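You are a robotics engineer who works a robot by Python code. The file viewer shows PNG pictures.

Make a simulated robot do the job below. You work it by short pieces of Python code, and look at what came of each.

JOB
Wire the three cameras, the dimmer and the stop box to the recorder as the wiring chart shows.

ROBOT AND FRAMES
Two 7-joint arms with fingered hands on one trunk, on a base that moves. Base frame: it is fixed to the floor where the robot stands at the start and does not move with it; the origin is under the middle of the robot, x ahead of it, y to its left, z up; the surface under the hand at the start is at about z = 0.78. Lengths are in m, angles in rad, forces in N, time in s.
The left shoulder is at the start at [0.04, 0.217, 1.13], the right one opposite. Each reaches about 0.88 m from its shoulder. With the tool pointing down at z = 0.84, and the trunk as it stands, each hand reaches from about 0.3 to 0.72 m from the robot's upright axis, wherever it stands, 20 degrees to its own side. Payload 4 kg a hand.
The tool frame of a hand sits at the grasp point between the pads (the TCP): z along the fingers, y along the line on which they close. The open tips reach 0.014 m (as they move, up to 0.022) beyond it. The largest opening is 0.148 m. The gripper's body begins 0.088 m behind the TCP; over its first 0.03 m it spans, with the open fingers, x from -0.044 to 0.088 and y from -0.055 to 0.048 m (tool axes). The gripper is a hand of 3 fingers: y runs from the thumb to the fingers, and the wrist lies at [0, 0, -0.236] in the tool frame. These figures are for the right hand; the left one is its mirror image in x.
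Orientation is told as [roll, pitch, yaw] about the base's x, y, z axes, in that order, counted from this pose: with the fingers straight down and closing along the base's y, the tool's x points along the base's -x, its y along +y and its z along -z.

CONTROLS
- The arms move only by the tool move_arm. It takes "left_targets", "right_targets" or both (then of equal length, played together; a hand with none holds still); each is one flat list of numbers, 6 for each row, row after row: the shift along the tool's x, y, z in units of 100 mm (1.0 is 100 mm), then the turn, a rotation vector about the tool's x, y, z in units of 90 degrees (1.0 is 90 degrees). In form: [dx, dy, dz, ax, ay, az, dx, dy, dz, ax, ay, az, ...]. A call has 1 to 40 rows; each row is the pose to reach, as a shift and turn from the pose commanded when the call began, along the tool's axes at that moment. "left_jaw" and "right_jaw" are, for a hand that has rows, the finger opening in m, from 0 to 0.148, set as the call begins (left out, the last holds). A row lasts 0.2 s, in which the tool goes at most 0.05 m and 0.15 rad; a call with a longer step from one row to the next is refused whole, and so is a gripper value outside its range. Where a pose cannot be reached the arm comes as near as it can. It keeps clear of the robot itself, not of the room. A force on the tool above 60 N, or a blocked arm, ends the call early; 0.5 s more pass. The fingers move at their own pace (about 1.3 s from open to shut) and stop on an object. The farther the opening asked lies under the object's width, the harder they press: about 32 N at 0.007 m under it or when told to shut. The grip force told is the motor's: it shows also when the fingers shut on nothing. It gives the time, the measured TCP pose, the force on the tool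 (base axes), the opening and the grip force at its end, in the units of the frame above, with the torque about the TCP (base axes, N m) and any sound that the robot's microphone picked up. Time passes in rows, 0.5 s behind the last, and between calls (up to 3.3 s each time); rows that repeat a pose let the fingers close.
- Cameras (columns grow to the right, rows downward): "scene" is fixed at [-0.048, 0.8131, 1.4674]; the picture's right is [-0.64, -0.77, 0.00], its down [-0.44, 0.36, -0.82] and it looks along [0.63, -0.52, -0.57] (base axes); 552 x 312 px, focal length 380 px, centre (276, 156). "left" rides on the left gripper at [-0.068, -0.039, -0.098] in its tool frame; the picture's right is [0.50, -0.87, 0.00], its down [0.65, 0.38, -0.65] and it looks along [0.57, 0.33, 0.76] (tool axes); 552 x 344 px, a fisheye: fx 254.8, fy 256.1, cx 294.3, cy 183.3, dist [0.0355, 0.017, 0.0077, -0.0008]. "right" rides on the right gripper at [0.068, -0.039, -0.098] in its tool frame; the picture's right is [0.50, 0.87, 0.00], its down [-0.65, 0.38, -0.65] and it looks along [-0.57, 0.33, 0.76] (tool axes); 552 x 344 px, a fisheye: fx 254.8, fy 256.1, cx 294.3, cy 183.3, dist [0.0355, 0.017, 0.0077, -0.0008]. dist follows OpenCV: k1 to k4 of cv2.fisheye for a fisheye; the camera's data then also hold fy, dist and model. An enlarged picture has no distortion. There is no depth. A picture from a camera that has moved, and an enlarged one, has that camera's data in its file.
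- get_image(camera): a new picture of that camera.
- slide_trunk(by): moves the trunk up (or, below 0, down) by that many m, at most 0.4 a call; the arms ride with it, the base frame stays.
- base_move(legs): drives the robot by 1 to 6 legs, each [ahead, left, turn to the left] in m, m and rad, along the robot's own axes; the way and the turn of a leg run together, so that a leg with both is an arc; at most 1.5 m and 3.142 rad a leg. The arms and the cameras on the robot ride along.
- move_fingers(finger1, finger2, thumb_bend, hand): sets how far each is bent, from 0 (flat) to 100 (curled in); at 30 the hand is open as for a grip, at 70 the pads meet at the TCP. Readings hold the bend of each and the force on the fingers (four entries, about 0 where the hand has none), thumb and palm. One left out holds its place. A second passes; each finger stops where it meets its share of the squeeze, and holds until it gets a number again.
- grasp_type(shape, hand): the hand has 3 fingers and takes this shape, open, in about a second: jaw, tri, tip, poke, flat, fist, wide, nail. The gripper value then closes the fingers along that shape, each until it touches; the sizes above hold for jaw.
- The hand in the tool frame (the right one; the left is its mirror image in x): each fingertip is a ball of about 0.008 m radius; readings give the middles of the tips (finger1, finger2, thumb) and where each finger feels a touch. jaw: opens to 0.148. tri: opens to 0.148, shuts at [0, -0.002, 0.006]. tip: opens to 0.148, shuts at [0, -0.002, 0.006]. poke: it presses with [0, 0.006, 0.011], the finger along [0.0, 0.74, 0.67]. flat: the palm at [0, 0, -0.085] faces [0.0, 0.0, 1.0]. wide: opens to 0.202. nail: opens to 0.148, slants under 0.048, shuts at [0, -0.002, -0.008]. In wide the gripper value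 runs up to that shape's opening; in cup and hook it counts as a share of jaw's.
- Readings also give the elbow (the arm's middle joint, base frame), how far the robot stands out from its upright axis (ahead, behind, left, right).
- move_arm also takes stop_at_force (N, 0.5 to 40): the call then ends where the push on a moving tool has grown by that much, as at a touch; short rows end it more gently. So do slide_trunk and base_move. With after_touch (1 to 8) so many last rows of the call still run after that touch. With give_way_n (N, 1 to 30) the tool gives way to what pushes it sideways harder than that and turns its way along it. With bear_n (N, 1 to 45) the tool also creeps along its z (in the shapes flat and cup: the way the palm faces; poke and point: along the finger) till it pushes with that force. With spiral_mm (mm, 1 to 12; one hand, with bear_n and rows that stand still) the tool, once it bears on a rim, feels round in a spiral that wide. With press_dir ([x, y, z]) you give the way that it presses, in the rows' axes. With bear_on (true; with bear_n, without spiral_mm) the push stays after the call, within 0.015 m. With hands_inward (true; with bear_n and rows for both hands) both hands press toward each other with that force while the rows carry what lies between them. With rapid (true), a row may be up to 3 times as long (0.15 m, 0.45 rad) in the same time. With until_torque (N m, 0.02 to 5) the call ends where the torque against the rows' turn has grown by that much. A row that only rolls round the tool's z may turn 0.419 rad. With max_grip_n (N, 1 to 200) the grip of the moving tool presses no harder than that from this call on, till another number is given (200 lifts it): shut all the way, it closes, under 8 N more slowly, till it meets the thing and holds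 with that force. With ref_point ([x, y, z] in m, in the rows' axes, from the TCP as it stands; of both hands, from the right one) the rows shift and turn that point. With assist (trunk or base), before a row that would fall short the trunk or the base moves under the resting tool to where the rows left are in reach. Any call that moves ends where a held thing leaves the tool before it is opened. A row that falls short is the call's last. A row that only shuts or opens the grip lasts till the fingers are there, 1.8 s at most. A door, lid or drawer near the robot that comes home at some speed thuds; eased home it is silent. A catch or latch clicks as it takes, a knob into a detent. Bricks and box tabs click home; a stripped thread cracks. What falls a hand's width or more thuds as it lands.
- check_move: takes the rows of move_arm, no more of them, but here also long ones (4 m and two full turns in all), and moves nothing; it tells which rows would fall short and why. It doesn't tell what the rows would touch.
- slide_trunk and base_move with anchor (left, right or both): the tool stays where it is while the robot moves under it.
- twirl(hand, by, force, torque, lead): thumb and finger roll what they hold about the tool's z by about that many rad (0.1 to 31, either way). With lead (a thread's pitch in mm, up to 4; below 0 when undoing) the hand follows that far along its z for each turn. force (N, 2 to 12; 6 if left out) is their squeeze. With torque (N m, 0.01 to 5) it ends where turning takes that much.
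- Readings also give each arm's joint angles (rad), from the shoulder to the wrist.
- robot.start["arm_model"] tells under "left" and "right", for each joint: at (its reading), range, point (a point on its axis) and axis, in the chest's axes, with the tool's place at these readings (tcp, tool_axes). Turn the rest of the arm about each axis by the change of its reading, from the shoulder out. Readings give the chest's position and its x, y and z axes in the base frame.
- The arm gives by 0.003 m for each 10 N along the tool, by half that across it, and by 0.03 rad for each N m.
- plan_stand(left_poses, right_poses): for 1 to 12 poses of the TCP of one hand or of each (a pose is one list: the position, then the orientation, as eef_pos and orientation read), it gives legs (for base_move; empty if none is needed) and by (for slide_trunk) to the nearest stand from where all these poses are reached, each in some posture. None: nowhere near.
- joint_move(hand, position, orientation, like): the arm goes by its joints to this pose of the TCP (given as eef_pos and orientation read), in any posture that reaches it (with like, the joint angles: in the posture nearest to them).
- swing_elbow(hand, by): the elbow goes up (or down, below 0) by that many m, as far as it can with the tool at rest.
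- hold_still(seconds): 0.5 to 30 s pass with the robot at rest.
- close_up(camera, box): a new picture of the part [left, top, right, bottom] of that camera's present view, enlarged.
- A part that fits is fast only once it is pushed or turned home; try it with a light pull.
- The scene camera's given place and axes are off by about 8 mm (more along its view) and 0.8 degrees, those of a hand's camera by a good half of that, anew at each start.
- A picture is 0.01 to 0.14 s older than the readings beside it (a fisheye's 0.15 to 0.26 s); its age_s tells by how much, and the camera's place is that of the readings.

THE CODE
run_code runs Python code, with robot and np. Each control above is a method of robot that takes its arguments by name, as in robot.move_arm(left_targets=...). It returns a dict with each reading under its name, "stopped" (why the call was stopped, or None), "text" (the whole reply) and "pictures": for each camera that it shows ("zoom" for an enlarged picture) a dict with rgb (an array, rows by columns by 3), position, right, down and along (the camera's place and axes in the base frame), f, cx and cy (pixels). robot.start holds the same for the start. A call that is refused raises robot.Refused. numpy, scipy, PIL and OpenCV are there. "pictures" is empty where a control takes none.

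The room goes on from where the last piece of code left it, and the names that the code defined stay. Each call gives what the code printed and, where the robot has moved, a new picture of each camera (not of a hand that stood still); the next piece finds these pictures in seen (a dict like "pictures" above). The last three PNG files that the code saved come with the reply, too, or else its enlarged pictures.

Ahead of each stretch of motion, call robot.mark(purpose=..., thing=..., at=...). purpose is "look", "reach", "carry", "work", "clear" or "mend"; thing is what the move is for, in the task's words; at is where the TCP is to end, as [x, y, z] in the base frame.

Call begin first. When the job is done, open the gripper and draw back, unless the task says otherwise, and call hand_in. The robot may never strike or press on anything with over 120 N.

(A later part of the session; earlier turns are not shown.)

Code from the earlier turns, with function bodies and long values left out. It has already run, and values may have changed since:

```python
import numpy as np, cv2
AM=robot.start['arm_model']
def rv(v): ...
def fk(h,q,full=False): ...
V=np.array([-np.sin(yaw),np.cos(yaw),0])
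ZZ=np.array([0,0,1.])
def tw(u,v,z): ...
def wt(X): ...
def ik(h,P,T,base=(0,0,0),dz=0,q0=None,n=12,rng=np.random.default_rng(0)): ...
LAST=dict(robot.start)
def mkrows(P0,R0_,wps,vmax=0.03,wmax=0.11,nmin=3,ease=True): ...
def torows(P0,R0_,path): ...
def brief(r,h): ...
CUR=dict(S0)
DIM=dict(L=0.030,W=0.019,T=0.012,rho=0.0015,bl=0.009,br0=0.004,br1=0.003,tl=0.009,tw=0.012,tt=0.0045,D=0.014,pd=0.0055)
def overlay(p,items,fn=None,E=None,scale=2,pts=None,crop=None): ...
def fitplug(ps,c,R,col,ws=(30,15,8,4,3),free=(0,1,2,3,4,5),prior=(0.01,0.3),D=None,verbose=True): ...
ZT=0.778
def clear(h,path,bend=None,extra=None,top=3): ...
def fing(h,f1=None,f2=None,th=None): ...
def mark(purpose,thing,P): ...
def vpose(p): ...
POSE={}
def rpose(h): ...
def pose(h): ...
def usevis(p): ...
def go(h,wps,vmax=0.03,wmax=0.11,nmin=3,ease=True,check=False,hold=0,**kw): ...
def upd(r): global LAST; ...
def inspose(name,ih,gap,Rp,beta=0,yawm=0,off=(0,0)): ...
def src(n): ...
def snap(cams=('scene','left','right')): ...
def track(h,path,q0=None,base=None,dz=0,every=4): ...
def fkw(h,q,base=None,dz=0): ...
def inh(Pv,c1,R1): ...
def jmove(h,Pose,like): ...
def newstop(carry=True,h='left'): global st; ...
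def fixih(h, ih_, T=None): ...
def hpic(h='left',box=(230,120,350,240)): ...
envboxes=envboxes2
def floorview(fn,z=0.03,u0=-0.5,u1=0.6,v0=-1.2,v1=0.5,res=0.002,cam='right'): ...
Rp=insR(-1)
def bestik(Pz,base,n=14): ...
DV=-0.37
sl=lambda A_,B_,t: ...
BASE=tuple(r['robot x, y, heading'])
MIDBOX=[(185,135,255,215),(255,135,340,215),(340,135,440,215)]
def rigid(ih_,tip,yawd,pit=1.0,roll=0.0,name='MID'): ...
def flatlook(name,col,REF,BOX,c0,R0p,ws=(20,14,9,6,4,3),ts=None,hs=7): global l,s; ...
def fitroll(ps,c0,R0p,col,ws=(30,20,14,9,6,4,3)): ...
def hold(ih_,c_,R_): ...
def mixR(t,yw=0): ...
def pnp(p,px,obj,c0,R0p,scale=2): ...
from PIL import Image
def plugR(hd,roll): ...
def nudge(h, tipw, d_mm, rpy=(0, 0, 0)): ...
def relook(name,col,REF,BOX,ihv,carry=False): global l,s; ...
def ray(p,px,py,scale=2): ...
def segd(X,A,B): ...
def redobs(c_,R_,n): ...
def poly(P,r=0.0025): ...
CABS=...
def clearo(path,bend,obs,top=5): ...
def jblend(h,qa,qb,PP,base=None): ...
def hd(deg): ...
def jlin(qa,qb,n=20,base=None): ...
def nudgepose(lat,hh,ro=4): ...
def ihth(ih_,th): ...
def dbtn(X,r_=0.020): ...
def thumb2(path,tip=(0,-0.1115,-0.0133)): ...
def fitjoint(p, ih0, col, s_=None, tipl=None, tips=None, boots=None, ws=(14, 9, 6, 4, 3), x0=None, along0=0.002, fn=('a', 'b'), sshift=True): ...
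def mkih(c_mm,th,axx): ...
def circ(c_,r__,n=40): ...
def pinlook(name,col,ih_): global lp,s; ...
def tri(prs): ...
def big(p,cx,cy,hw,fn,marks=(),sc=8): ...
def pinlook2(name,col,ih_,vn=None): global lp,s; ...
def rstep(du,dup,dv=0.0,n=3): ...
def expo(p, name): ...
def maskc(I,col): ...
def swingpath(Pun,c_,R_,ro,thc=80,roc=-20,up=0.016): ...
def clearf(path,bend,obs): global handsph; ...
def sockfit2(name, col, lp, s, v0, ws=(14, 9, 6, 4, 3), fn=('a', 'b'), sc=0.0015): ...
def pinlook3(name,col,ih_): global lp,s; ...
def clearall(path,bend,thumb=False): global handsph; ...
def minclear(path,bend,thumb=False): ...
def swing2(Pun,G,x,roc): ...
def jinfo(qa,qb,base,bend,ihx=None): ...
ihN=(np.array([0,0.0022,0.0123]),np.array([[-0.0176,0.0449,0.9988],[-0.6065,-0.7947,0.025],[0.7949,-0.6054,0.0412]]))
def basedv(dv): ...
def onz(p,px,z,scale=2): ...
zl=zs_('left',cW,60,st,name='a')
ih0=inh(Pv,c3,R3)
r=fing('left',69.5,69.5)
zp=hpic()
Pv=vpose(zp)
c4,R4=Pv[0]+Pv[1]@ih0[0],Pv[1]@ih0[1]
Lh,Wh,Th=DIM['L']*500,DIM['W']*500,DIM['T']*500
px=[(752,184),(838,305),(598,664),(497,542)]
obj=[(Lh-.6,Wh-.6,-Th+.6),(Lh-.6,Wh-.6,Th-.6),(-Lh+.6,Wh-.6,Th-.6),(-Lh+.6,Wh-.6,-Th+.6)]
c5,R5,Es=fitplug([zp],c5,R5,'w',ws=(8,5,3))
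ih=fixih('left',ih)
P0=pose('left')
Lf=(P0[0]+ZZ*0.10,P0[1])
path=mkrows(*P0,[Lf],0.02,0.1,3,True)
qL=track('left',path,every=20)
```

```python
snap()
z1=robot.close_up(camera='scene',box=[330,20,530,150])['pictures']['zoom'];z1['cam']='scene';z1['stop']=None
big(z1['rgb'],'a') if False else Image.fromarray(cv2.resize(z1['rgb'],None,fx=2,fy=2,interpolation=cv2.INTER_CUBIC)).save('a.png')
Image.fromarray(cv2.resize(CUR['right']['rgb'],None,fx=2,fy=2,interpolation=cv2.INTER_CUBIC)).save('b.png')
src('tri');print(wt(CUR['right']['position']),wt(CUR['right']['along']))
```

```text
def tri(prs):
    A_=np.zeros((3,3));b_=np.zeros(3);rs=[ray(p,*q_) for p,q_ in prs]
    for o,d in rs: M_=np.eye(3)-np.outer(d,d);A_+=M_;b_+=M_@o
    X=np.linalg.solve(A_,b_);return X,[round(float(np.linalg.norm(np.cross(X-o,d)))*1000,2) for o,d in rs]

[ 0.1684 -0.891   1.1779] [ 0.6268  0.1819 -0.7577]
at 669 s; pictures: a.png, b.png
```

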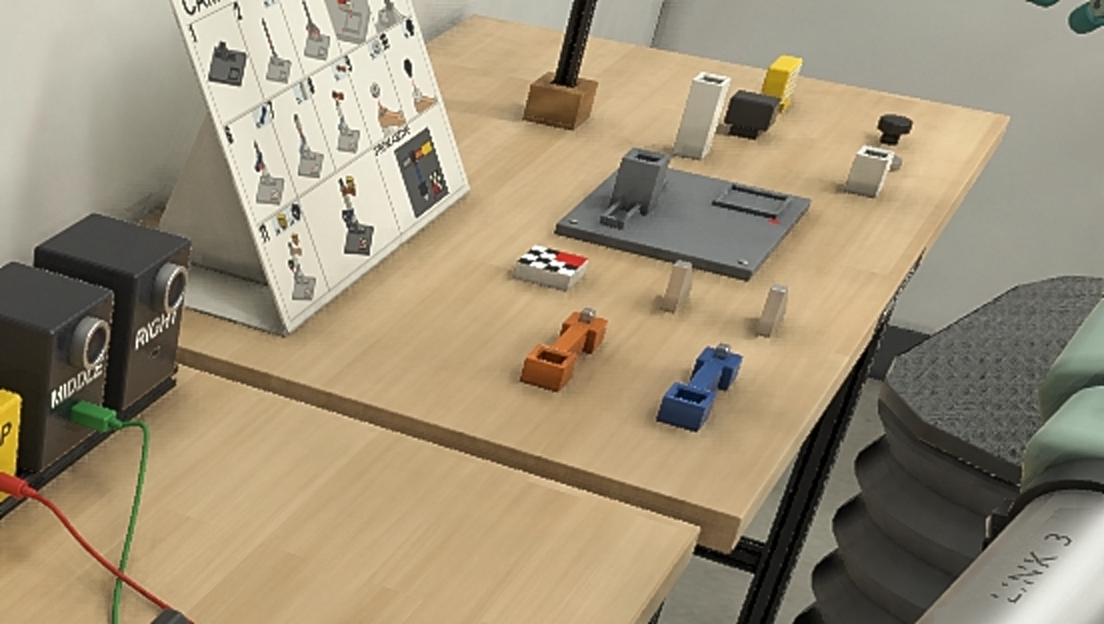

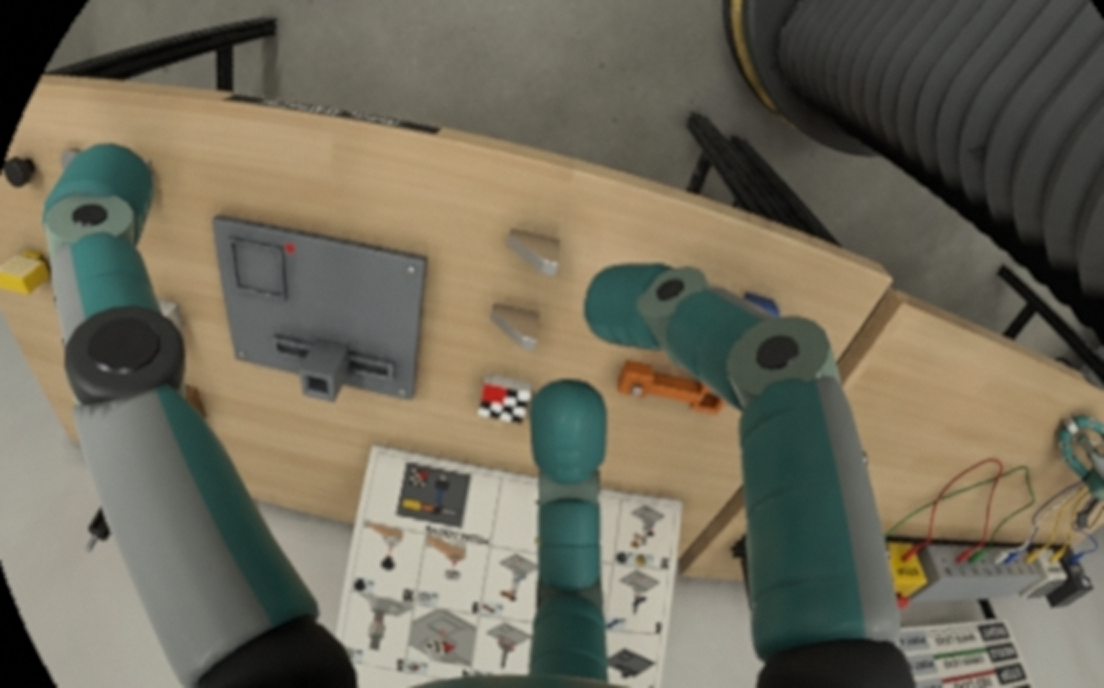

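```python
z2=robot.close_up(camera='right',box=[290,100,490,300])['pictures']['zoom'];z2['cam']='right';z2['stop']=None
Image.fromarray(cv2.resize(z2['rgb'],None,fx=2,fy=2,interpolation=cv2.INTER_CUBIC)).save('b.png')
for nm,px,z in [('our corner',(698,528),ZT),('nb corner',(738,520),ZT),('orange near',(560,390),ZT),('orange near2',(523,380),ZT),('blue near',(697,431),ZT),('blue2',(659,421),ZT),('board',(286,334),ZT)]:
    print(nm,wt(onz(z1,px,z)).round(3))
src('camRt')
```

```text
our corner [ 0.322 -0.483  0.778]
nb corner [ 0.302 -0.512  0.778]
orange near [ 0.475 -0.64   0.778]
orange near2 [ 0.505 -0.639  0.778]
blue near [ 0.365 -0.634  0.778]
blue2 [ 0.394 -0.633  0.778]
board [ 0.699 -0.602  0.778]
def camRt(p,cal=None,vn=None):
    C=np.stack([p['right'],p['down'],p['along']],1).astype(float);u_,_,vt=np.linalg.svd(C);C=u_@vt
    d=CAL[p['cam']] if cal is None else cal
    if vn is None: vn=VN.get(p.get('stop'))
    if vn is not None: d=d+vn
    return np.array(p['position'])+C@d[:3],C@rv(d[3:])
at 669 s; pictures: b.png
```

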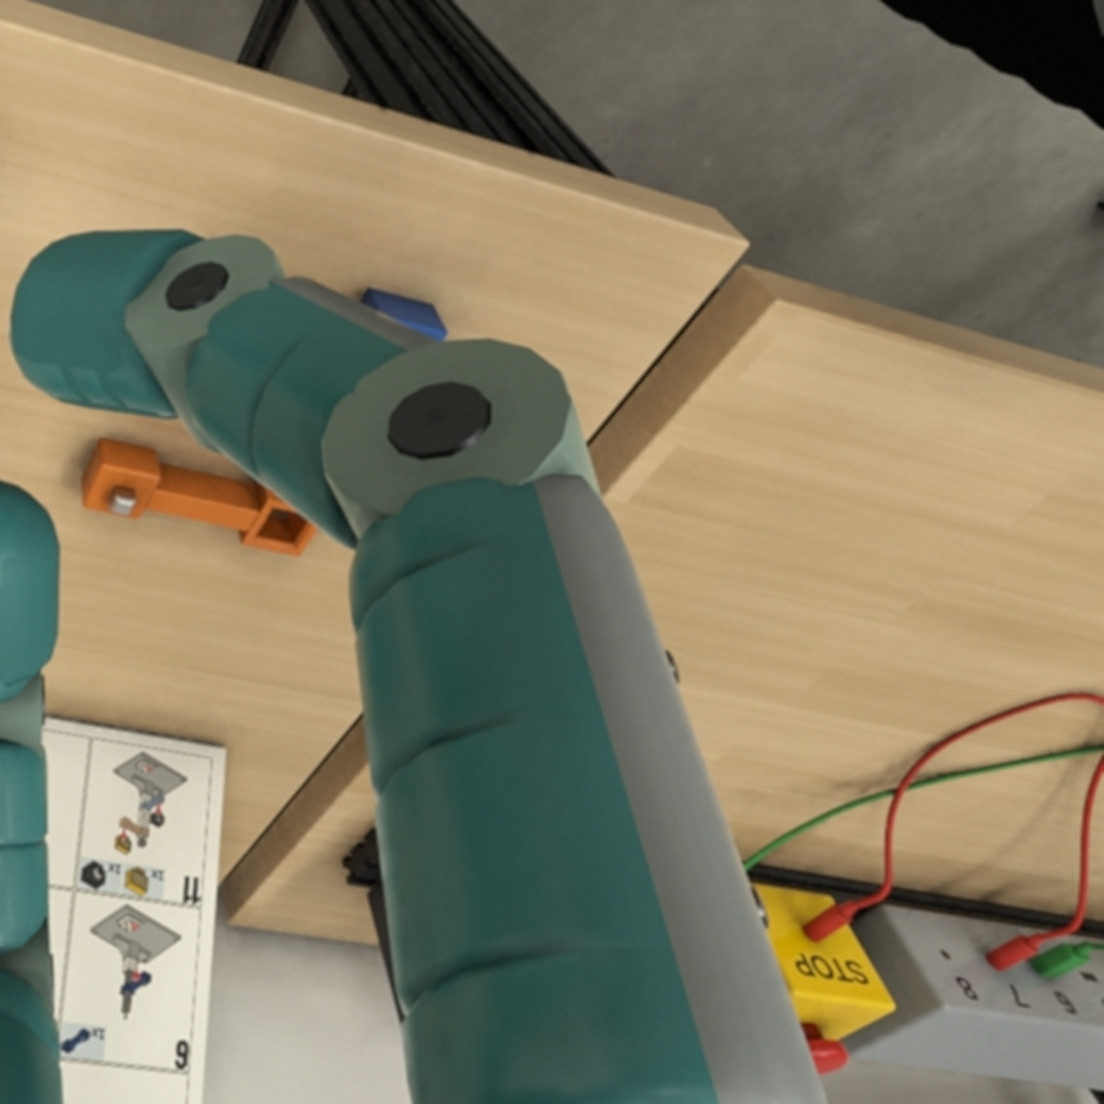

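```python
for nm,a,b in [('our',(698,528),(777,299)),('nb',(738,520),(748,243)),('orange',(526,356),(298,554))]:
    X,e=tri([(z1,a),(z2,b)]);print(nm,wt(X).round(4),e)
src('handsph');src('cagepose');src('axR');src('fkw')
b2=basedv(-0.52)
for nm,T,q in [('ins9',inspose('RIGHT',ih,0.009,Rp,2.0),[0.84,0.3,-1.28,1.32,0.27,-2.36,-2.15]),('ins35',inspose('RIGHT',ih,0.035,Rp,2.0),[0.84,0.3,-1.28,1.32,0.27,-2.36,-2.15]),('ins-5',inspose('RIGHT',ih,-0.005,Rp,2.0),[0.84,0.3,-1.28,1.32,0.27,-2.36,-2.15])]:
    s=ik('left',*T,b2,0,q0=np.array(q),n=1)[0]
    out=fkw('left',s[0],b2,0)
    print(nm,s[0].round(2),'wrist',wt(T[0]-T[1][:,2]*0.236).round(3),[wt(p).round(3) for p in out[2]])
```

```text
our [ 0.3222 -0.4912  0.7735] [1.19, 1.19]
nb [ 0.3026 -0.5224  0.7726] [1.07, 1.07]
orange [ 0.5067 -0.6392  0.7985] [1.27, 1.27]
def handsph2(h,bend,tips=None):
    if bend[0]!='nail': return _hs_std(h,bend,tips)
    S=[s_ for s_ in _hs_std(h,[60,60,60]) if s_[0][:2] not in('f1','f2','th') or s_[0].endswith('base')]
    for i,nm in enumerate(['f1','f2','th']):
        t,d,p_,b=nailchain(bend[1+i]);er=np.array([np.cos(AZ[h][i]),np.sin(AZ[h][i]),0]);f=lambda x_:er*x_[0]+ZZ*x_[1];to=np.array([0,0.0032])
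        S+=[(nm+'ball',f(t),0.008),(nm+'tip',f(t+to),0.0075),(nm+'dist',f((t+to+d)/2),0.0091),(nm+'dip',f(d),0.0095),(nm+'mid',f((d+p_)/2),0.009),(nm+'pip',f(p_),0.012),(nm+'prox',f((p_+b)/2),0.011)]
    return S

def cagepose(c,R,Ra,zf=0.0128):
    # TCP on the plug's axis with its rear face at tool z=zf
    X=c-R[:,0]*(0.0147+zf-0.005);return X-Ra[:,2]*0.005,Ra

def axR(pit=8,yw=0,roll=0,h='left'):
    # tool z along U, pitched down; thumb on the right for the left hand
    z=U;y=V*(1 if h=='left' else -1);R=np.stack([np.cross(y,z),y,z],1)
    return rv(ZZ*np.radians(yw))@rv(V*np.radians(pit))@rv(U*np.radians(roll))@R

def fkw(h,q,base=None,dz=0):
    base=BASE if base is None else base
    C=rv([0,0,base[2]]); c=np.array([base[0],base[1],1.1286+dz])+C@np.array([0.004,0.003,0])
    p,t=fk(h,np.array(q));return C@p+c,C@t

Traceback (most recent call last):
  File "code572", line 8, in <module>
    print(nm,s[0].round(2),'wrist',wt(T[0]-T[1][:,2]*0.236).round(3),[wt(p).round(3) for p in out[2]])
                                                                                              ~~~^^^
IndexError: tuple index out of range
at 669 s; pictures: none, as the robot has not moved
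```

```python
mark('carry','white plug',inspose('RIGHT',ih,0.009,Rp,2.0)[0])
r=go('left',[Lf],vmax=0.022)
print(r['left_finger forces'],r.get('left_touch'))
newstop();zp=hpic();Pv=vpose(zp)
c5,R5,Es=fitplug([zp],Pv[0]+Pv[1]@ih[0],Pv[1]@ih[1],'w',ws=(15,8,5,3))
overlay(zp,[(c5,R5,'w')],'a',E=Es[0],scale=2)
ih1=inh(Pv,c5,R5);ih1=fixih('left',ih1);print((ih1[0]*1000).round(1))
```

```text
t 670.8 stopped None | uvz [ 0.3901 -0.0075  0.9016] F(uvz) [ 0.3  0.3 -0.1] T [-0.03  0.02 -0.01] w 0.0385 gf 11.3
   q [-0.593, 1.306, 0.627, 1.625, -1.557, 2.037, -2.285] elb [0.15  0.186 1.046] bend [67.0, 68.0, 100.0] ff [11.6, 11.4, 0.1, 0.0, 0.1, 0.1] tips [[-0.0119, 0.0037, 0.007], [0.0097, 0.0044, 0.007], [0.0006, 0.0278, -0.0379]]
   > left joints allow a turn about the tool's z of: [0.698, -5.236]
   err mm(uvz) [-2.8  1.5  0. ] deg [ 0.52  0.07 -0.09] rows 6
[11.6, 11.4, 0.1, 0.0, 0.1, 0.1] [[-0.0071, 0.003, 0.0076], [0.0049, 0.004, 0.0066], None]
  fit n [123] med px 0.54 sd(mm,deg) [0.09 0.14 0.1  0.4  0.16 0.26]
  in hand mm [-2.5  1.7 11.6] axis [ 0.002 -0.614  0.789] thick [ 1.    -0.022 -0.019]
  touch [array([-3.9,  1.6, -4.5]), array([-5.3,  1.1,  7.4]), None] tips [array([-4.8,  1.6, -9.3]), array([-5.2,  0.4, 12.2]), array([-55.1,   9.7,   3.5])]
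  slide 3.0 mm
[-1.   2.6 14. ]
at 671 s; pictures: scene, left, a.png
```

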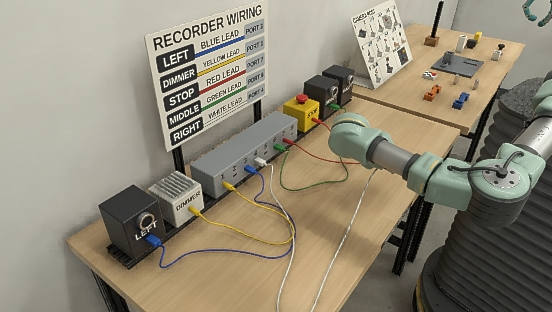

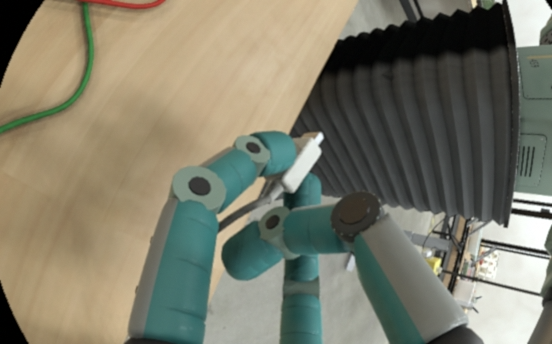

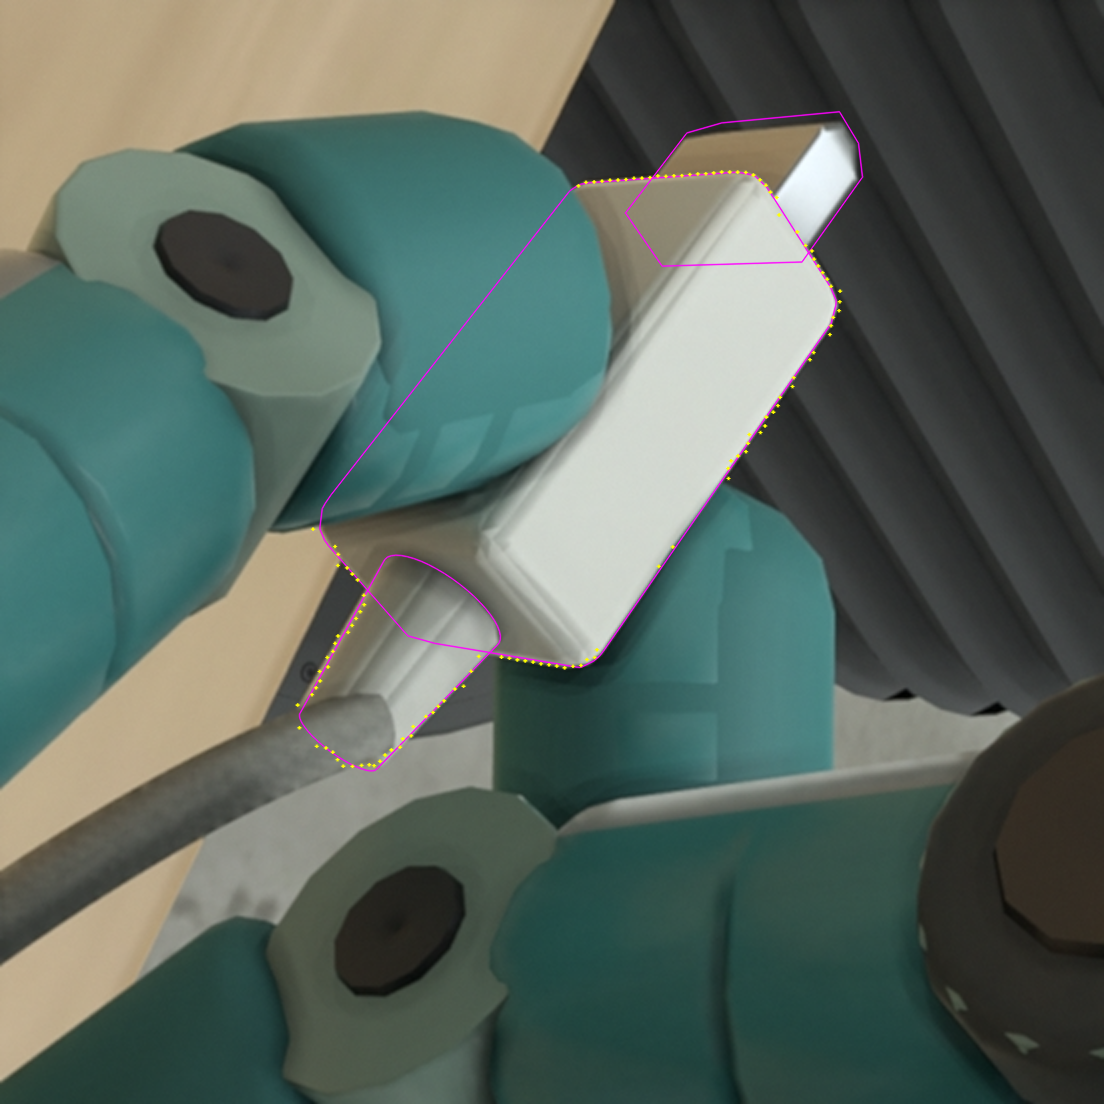

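```python
ih=ih1
dv=-0.52;p=rv([0,0,-BASE[2]])@(V*(dv-DV))
r=upd(robot.base_move(legs=[[float(p[0]),float(p[1]),0.0]]));brief(r,'left');POSE.pop('left',None);POSE.pop('right',None)
print(r['robot x, y, heading'],r['stopped'],r.get('heard'))
BASE=tuple(r['robot x, y, heading']);DV=dv;print(BASE,wt(np.array([BASE[0],BASE[1],0])))
print(r['left_finger forces'])
```

```text
t 672.6 stopped None | uvz [ 0.3906 -0.1578  0.9025] F(uvz) [0.  0.1 0.8] T [-0.02  0.   -0.01] w 0.0383 gf 11.6
   q [-0.593, 1.307, 0.625, 1.625, -1.555, 2.037, -2.285] elb [0.152 0.037 1.048] bend [67.0, 68.0, 100.0] ff [11.5, 11.5, 0.1, 0.0, 0.0, 0.0] tips [[-0.0119, 0.0037, 0.007], [0.0097, 0.0044, 0.007], [0.0006, 0.0278, -0.0379]]
[0.1178, -0.5028, -0.005] None None
(0.1178, -0.5028, -0.005) [-0.0027 -0.5164  0.    ]
[11.5, 11.5, 0.1, 0.0, 0.0, 0.0]
at 673 s; pictures: scene, right, left
```

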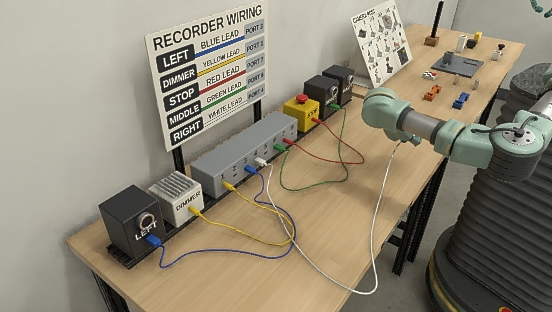

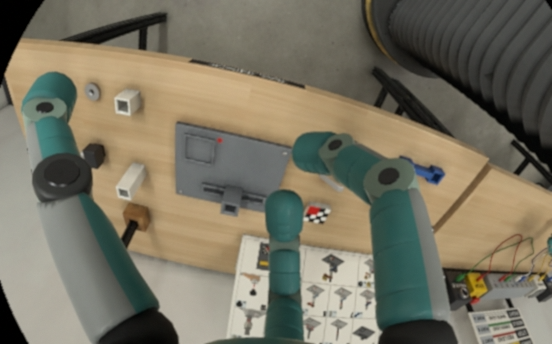

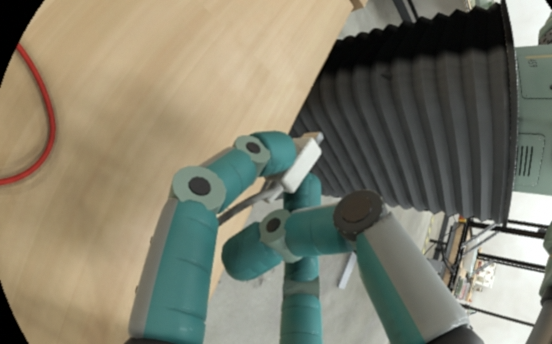

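```python
qa=np.array(LAST['left_joint angles'])
T1=hold(ih,tw(0.615,-0.375,0.895),plugR(-32,-45))
s=ik('left',*T1,BASE,0,q0=np.array([0.72,1.04,-0.92,2.3,0.68,-1.54,-2.25]),n=1);q1=s[0][0];print(q1.round(2),s[0][2])
J=jinfo(qa,q1,BASE,(67,68,100),ih)
C=rv([0,0,BASE[2]]); c=np.array([BASE[0],BASE[1],1.1286])+C@np.array([0.004,0.003,0])
for t in np.linspace(0,1,11):
    pts=fk('left',qa+(q1-qa)*t,True)[2];print(round(t,1),'elb',wt(C@pts[3]+c).round(2),'wr',wt(C@pts[5]+c).round(2))
clearo(J,(67,68,100),CABS)
```

```text
[ 0.71  0.87 -0.97  2.28  0.57 -1.83 -2.22] 0.22969565157129113
  zmin 0.902 zmax 0.991 ends 0.910 0.902 umax 0.650 off line 0.103 turn 141
   clearance mm: [('RIGHTlens', np.float64(53.3), 'f2tip', 16), ('RIGHT', np.float64(59.0), 'f1tip', 16), ('MID', np.float64(63.7), 'f1tip', 16)]
      [ 0.388 -0.153  0.91 ] z [-0.18 -0.77 -0.61] y [ 0.14  0.59 -0.79] ('plug ax', array([-0.23, -0.97,  0.  ]))
      [ 0.484 -0.247  0.919] z [ 0.22 -0.9  -0.37] y [ 0.47  0.43 -0.77] ('plug ax', array([-0.12, -0.98,  0.18]))
      [ 0.575 -0.308  0.974] z [ 0.58 -0.82 -0.01] y [ 0.53  0.38 -0.76] ('plug ax', array([ 0.13, -0.88,  0.46]))
      [ 0.637 -0.331  0.987] z [ 0.85 -0.52  0.08] y [ 0.34  0.41 -0.84] ('plug ax', array([ 0.46, -0.67,  0.58]))
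      [ 0.646 -0.358  0.941] z [ 0.95 -0.26 -0.16] y [ 0.    0.54 -0.84] ('plug ax', array([ 0.75, -0.54,  0.39]))
      [ 0.603 -0.377  0.902] z [ 0.91 -0.04 -0.42] y [-0.22  0.81 -0.54] ('plug ax', array([ 0.85, -0.53, -0.  ]))
0.0 elb [0.15 0.04 1.05] wr [0.43 0.03 1.05]
0.1 elb [0.15 0.03 1.03] wr [0.43 0.   1.03]
0.2 elb [0.16 0.02 1.01] wr [ 0.43 -0.03  1.01]
0.3 elb [0.17 0.01 0.99] wr [ 0.44 -0.07  0.99]
0.4 elb [0.19 0.   0.97] wr [ 0.44 -0.12  0.98]
0.5 elb [ 0.2  -0.01  0.96] wr [ 0.44 -0.16  0.97]
0.6 elb [ 0.22 -0.03  0.95] wr [ 0.44 -0.21  0.97]
0.7 elb [ 0.25 -0.04  0.94] wr [ 0.43 -0.25  0.97]
0.8 elb [ 0.27 -0.06  0.94] wr [ 0.42 -0.3   0.98]
0.9 elb [ 0.3  -0.08  0.94] wr [ 0.41 -0.33  0.99]
1.0 elb [ 0.32 -0.1   0.95] wr [ 0.39 -0.37  1.  ]
   things mm: [('gcab', 107.1, 'f1dip', 18), ('r1cab', 144.5, 'thtip', 18), ('r2cab', 177.2, 'body', 4), ('g1cab', 244.4, 'wrist', 5)]
at 673 s; pictures: none, as the robot has not moved
```

```python
mark('carry','white plug',T1[0])
r=jmove('left',T1,q1)
print(r['left_finger forces'],r.get('left_touch'),r.get('heard'))
newstop();zp=hpic();Pv=vpose(zp)
c5,R5,Es=fitplug([zp],Pv[0]+Pv[1]@ih[0],Pv[1]@ih[1],'w',ws=(15,8,5,3))
overlay(zp,[(c5,R5,'w')],'a',E=Es[0],scale=2)
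ih1=inh(Pv,c5,R5);ih1=fixih('left',ih1);print((ih1[0]*1000).round(1))
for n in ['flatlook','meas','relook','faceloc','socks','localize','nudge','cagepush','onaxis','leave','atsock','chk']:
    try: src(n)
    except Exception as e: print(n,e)
print(MIDBOX)
```

```text
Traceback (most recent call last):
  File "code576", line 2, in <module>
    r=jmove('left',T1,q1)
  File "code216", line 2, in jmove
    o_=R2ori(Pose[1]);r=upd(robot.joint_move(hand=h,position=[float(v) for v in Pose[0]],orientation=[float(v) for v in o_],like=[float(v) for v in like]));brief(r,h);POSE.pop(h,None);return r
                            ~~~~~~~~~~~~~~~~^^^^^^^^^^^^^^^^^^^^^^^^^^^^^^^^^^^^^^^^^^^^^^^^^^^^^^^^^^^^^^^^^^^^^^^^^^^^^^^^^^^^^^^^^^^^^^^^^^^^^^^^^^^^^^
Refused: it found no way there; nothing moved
at 673 s; pictures: scene
```

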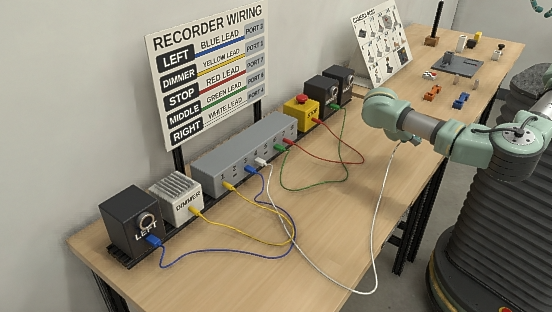

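```python
print(np.array(AM['left']['range']).round(2).tolist())
print(LAST['chest position'],LAST['trunk travel left (down, up)'],LAST['stands out'])
def chkpose(T):
    P0,R0_=rpose('left');r=robot.check_move(left_targets=torows(P0,R0_,[T]));print('   ',r['text'])
chkpose(T1)
for nm,T in [('A',hold(ih,tw(0.61,-0.37,0.90),plugR(-35,-50))),('B',hold(ih,tw(0.63,-0.385,0.90),plugR(-30,-35))),('C',hold(ih,tw(0.635,-0.39,0.88),plugR(-20,-25)))]:
    sols=ik('left',*T,BASE,0,n=40)
    print(nm)
    for q,e,m in sorted(sols,key=lambda s:s[0][0]):
        if q[5]<0 and m>0.1: print('   ',q.round(2),wt(e).round(2),round(m,2))
```

```text
[[-1.15, 2.97], [-0.4, 2.57], [-2.57, 2.57], [0.03, 2.51], [-2.86, 2.86], [-2.86, 2.86], [-3.0, 3.0]]
[0.1221, -0.505, 1.1243] [-0.295, 0.211] [0.422, 0.276, 0.689, 0.632]
    left hand would fall short: row 1 (row 1: joint 5 at its end (1 is at the shoulder); short by 0.081 m and 0.384 rad; another posture of the arm reaches the last pose; with assist the robot looks for a place from which the rows are in reach)
left fingertips at the last pose, as now bent (base frame): [[0.68, -0.213, 0.905], [0.676, -0.227, 0.889], [0.628, -0.211, 0.902]]
A
    [ 0.33 -0.11  0.26  2.31  0.59 -1.84  2.67] [ 0.22 -0.38  0.8 ] 0.2
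    [ 0.36 -0.21  0.34  2.31  0.58 -1.84  2.54] [ 0.22 -0.41  0.8 ] 0.2
    [ 0.36  0.62 -0.35  2.31  0.65 -1.77 -2.73] [ 0.27 -0.15  0.86] 0.2
    [ 0.47  0.78 -0.57  2.31  0.65 -1.73 -2.51] [ 0.29 -0.11  0.9 ] 0.2
    [ 0.54  0.85 -0.68  2.31  0.64 -1.72 -2.42] [ 0.3  -0.1   0.92] 0.2
    [ 0.55  0.86 -0.71  2.31  0.64 -1.72 -2.39] [ 0.3  -0.09  0.93] 0.2
    [ 0.57  0.87 -0.73  2.31  0.64 -1.71 -2.37] [ 0.3  -0.09  0.93] 0.2
    [ 0.66  0.93 -0.86  2.31  0.64 -1.7  -2.29] [ 0.31 -0.08  0.95] 0.2
    [ 0.69  0.94 -0.91  2.31  0.64 -1.69 -2.26] [ 0.31 -0.08  0.96] 0.2
    [ 0.75  0.97 -0.99  2.31  0.63 -1.68 -2.21] [ 0.32 -0.08  0.98] 0.2
    [ 0.85  1.   -1.12  2.31  0.63 -1.67 -2.13] [ 0.33 -0.07  1.  ] 0.2
    [ 0.92  1.01 -1.21  2.31  0.62 -1.66 -2.09] [ 0.33 -0.07  1.01] 0.2
    [ 1.02  1.03 -1.34  2.31  0.62 -1.65 -2.02] [ 0.34 -0.07  1.03] 0.2
    [ 1.34  1.04 -1.74  2.31  0.6  -1.62 -1.83] [ 0.36 -0.07  1.08] 0.2
    [ 1.37  1.03 -1.78  2.31  0.59 -1.62 -1.81] [ 0.36 -0.07  1.08] 0.2
    [ 1.58  0.99 -2.06  2.31  0.58 -1.6  -1.66] [ 0.37 -0.08  1.12] 0.2
B
    [ 0.26 -0.14  0.08  2.21  0.11 -1.46  2.52] [ 0.2  -0.39  0.79] 0.26
    [ 0.27  0.1  -0.12  2.21  0.14 -1.58  2.86] [ 0.22 -0.31  0.79] 0.14
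    [ 0.27 -0.2   0.13  2.21  0.11 -1.42  2.42] [ 0.19 -0.41  0.79] 0.2
    [ 0.27  0.12 -0.14  2.21  0.15 -1.58  2.89] [ 0.22 -0.31  0.79] 0.12
    [ 0.27 -0.21  0.14  2.21  0.11 -1.42  2.41] [ 0.19 -0.41  0.79] 0.19
    [ 0.27  0.12 -0.14  2.21  0.15 -1.59  2.9 ] [ 0.22 -0.3   0.79] 0.11
    [ 0.28 -0.26  0.18  2.21  0.11 -1.4   2.34] [ 0.19 -0.43  0.8 ] 0.14
    [ 1.26  0.84 -1.73  2.21  0.63 -2.01 -1.77] [ 0.39 -0.13  1.05] 0.3
    [ 1.31  0.84 -1.79  2.21  0.65 -2.01 -1.73] [ 0.4  -0.13  1.06] 0.3
C
    [ 0.21 -0.18 -0.06  2.04 -0.42 -1.21  2.65] [ 0.18 -0.41  0.79] 0.22
    [ 0.38  0.32 -0.57  2.04 -0.1  -1.79 -2.86] [ 0.26 -0.25  0.81] 0.14
    [ 0.41  0.37 -0.63  2.04 -0.05 -1.85 -2.78] [ 0.27 -0.24  0.82] 0.22
    [ 0.41  0.37 -0.64  2.04 -0.05 -1.86 -2.77] [ 0.27 -0.24  0.82] 0.23
    [ 0.44  0.41 -0.69  2.04 -0.   -1.9  -2.7 ] [ 0.28 -0.23  0.83] 0.3
    [ 0.49  0.45 -0.76  2.04  0.06 -1.96 -2.61] [ 0.29 -0.22  0.84] 0.39
    [ 0.58  0.53 -0.9   2.04  0.17 -2.07 -2.44] [ 0.32 -0.2   0.87] 0.47
    [ 0.58  0.53 -0.91  2.04  0.18 -2.07 -2.43] [ 0.32 -0.2   0.87] 0.47
    [ 0.6   0.54 -0.93  2.04  0.2  -2.09 -2.4 ] [ 0.32 -0.2   0.87] 0.47
    [ 0.93  0.66 -1.4   2.04  0.57 -2.34 -1.89] [ 0.38 -0.18  0.95] 0.47
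    [ 1.07  0.67 -1.58  2.04  0.7  -2.4  -1.71] [ 0.4  -0.18  0.98] 0.46
at 673 s; pictures: scene
```

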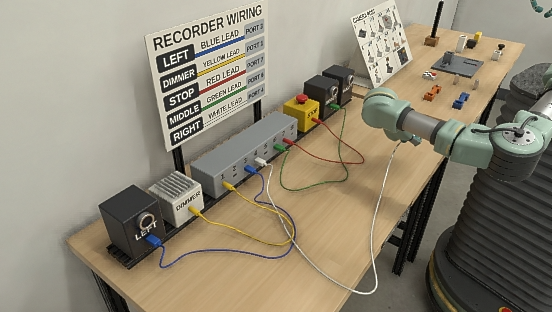

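```python
import linecache,re
ks=[k for k in linecache.cache if re.match(r'code\d+$',k)]
ks.sort(key=lambda k:int(k[4:]))
print(len(ks))
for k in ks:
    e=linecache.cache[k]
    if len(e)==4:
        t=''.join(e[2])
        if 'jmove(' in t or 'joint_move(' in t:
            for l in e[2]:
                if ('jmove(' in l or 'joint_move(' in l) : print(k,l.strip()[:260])
```

```text
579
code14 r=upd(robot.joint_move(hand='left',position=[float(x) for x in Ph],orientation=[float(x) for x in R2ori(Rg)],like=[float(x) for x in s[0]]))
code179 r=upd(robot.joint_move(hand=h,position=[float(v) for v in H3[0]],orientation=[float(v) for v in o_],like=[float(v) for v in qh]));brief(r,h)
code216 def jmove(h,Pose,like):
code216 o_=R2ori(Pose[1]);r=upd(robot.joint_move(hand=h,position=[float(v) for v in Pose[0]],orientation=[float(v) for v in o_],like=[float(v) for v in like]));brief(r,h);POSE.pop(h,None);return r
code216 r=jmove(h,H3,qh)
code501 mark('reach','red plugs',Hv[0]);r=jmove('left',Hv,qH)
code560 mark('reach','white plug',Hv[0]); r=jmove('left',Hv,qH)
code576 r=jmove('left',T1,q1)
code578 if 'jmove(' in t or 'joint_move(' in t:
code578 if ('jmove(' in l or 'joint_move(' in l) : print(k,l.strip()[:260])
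at 673 s; pictures: none, as the robot has not moved
```

```python
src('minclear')
cands=[]
for nm,c_,hd_,ro,ql in [('A',(0.61,-0.37,0.90),-35,-50,[0.72,1.04,-0.92,2.3,0.68,-1.54,-2.25]),
                        ('A2',(0.61,-0.37,0.93),-35,-50,[0.9,1.04,-1.2,2.3,0.68,-1.6,-2.1]),
                        ('D',(0.60,-0.34,0.94),-45,-55,[0.8,1.1,-1.0,2.2,0.6,-1.3,-2.2]),
                        ('E',(0.61,-0.39,0.95),-20,-30,[0.9,0.7,-1.3,2.1,0.4,-2.1,-2.0]),
                        ('F',(0.59,-0.33,0.96),-55,-65,[0.6,1.2,-0.8,2.2,0.4,-0.9,-2.2])]:
    T=hold(ih,tw(*c_),plugR(hd_,ro));s=ik('left',*T,BASE,-0.004,q0=np.array(ql),n=1)
    if not s: print(nm,'no ik');continue
    print(nm,s[0][0].round(2),round(s[0][2],2));J=jlin(qa,s[0][0],20,BASE);zs=[p[0][2] for p in J]
    print('  z %.3f %.3f'%(min(zs),max(zs)),'off %.3f'%segd(np.array([p[0] for p in J]),J[0][0],J[-1][0]).max());clear('left',J,(67,68,100))
    cands.append((nm,T,s[0][0]))
```

```text
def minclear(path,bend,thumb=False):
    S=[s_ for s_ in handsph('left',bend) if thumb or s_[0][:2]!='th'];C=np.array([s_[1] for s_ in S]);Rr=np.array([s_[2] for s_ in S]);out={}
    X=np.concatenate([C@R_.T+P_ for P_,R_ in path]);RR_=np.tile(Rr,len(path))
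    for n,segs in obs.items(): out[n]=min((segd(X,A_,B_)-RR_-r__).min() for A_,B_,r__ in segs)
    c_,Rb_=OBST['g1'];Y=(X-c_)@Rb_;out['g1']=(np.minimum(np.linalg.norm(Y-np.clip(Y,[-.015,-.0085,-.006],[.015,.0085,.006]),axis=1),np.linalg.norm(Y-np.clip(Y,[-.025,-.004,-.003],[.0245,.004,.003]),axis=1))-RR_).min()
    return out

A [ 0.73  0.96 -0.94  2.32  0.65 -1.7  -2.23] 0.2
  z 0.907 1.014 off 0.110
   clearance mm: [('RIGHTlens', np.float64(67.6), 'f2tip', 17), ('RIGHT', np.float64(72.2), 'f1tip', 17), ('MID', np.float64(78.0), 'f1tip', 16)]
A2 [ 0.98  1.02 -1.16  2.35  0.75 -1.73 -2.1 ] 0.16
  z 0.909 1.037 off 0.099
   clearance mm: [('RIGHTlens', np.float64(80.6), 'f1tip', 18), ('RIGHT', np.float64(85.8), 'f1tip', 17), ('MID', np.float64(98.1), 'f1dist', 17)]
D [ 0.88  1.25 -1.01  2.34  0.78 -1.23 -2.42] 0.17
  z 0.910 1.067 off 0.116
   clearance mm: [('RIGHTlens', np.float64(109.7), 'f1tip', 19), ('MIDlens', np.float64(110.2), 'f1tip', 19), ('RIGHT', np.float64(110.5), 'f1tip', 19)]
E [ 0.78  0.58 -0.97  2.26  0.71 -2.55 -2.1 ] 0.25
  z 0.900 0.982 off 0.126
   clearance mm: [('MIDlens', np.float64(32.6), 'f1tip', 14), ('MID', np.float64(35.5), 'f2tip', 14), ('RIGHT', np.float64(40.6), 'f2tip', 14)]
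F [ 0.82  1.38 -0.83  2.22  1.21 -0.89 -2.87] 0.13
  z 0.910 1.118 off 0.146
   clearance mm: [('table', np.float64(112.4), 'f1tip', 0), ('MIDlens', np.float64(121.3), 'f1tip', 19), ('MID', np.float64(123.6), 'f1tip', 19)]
at 673 s; pictures: none, as the robot has not moved
```

```python
done=None
for nm,T,q in cands[:3]:
    try:
        mark('carry','white plug',T[0]);r=jmove('left',T,q);done=nm;break
    except robot.Refused as e: print(nm,e)
print(done)
if done: print(r['left_finger forces'],r.get('left_touch'),r.get('heard'))
```

```text
A it found no way there; nothing moved
A2 it found no way there; nothing moved
D it found no way there; nothing moved
None
at 673 s; pictures: scene
```

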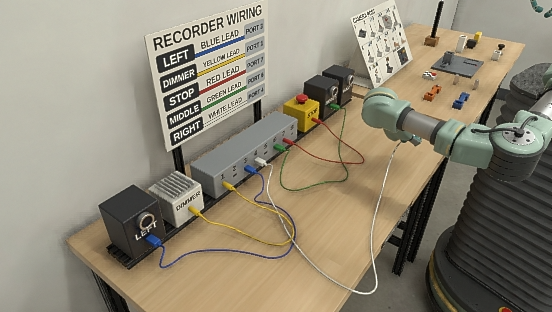

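```python
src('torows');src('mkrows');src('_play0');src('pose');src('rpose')
P0,R0_=rpose('left')
def fkrel(q):
    Pa,Ra=fkw('left',qa,BASE,0);Pb,Rb=fkw('left',q,BASE,0);return Pb+(P0-Pa),Rb@Ra.T@R0_
def jpath(qa_,qb_,n):
    ts=np.linspace(0,1,n+1)[1:];ts=0.5*ts+0.5*(0.5-0.5*np.cos(np.pi*ts));return [fkrel(qa_+(qb_-qa_)*t) for t in ts]
Ti=inspose('RIGHT',ih,0.009,Rp,2.0)
for nm,qq in [('T1',q1),('A',cands[0][2])]:
    path=jpath(qa,qq,28)
    tail=mkrows(*path[-1],[inspose('RIGHT',ih,0.035,Rp,2.0),Ti],0.03,0.15,3,False)
    print(nm,len(path),len(tail))
    r=robot.check_move(left_targets=torows(P0,R0_,(path+tail)[:40]));print(r['text'])
```

```text
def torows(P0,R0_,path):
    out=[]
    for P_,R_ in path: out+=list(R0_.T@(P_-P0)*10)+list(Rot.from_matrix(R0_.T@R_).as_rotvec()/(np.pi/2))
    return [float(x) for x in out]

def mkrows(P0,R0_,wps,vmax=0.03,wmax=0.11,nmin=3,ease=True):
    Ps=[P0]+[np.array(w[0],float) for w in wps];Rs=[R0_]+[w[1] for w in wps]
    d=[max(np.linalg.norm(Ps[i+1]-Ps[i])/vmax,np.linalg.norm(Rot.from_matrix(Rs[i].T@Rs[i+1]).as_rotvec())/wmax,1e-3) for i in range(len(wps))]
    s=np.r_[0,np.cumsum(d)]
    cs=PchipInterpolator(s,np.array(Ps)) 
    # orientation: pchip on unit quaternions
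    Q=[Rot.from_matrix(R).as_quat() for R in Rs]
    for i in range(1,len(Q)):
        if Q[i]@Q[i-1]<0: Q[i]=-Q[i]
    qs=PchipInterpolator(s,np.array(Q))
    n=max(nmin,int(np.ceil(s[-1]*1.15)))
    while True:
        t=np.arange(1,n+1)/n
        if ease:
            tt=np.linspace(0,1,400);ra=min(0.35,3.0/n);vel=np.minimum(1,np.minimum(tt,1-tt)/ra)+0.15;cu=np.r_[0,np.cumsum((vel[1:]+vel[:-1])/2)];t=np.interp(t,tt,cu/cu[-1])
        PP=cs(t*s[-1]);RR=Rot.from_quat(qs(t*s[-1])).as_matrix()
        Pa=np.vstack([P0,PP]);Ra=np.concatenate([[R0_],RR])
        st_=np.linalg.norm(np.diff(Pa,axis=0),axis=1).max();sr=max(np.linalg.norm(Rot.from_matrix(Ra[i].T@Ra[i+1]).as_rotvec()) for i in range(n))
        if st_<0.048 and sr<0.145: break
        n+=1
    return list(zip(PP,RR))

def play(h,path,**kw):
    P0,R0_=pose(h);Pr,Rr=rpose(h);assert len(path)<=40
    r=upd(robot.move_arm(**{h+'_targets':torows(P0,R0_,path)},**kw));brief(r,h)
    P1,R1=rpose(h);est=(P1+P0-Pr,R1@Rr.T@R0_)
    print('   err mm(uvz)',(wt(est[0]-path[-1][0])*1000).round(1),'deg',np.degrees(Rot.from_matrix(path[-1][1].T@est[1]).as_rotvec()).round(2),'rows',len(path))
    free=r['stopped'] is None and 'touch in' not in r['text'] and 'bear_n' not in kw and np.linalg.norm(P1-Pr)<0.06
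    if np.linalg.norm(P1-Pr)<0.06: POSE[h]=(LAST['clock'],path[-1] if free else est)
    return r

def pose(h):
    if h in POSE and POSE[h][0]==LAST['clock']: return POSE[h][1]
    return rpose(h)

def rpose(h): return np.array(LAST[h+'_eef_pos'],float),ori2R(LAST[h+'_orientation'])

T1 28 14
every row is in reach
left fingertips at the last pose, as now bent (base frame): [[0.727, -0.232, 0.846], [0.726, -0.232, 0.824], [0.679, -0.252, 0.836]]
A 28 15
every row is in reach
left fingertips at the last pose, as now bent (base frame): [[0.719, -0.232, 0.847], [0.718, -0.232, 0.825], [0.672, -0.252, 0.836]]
at 673 s; pictures: scene
```

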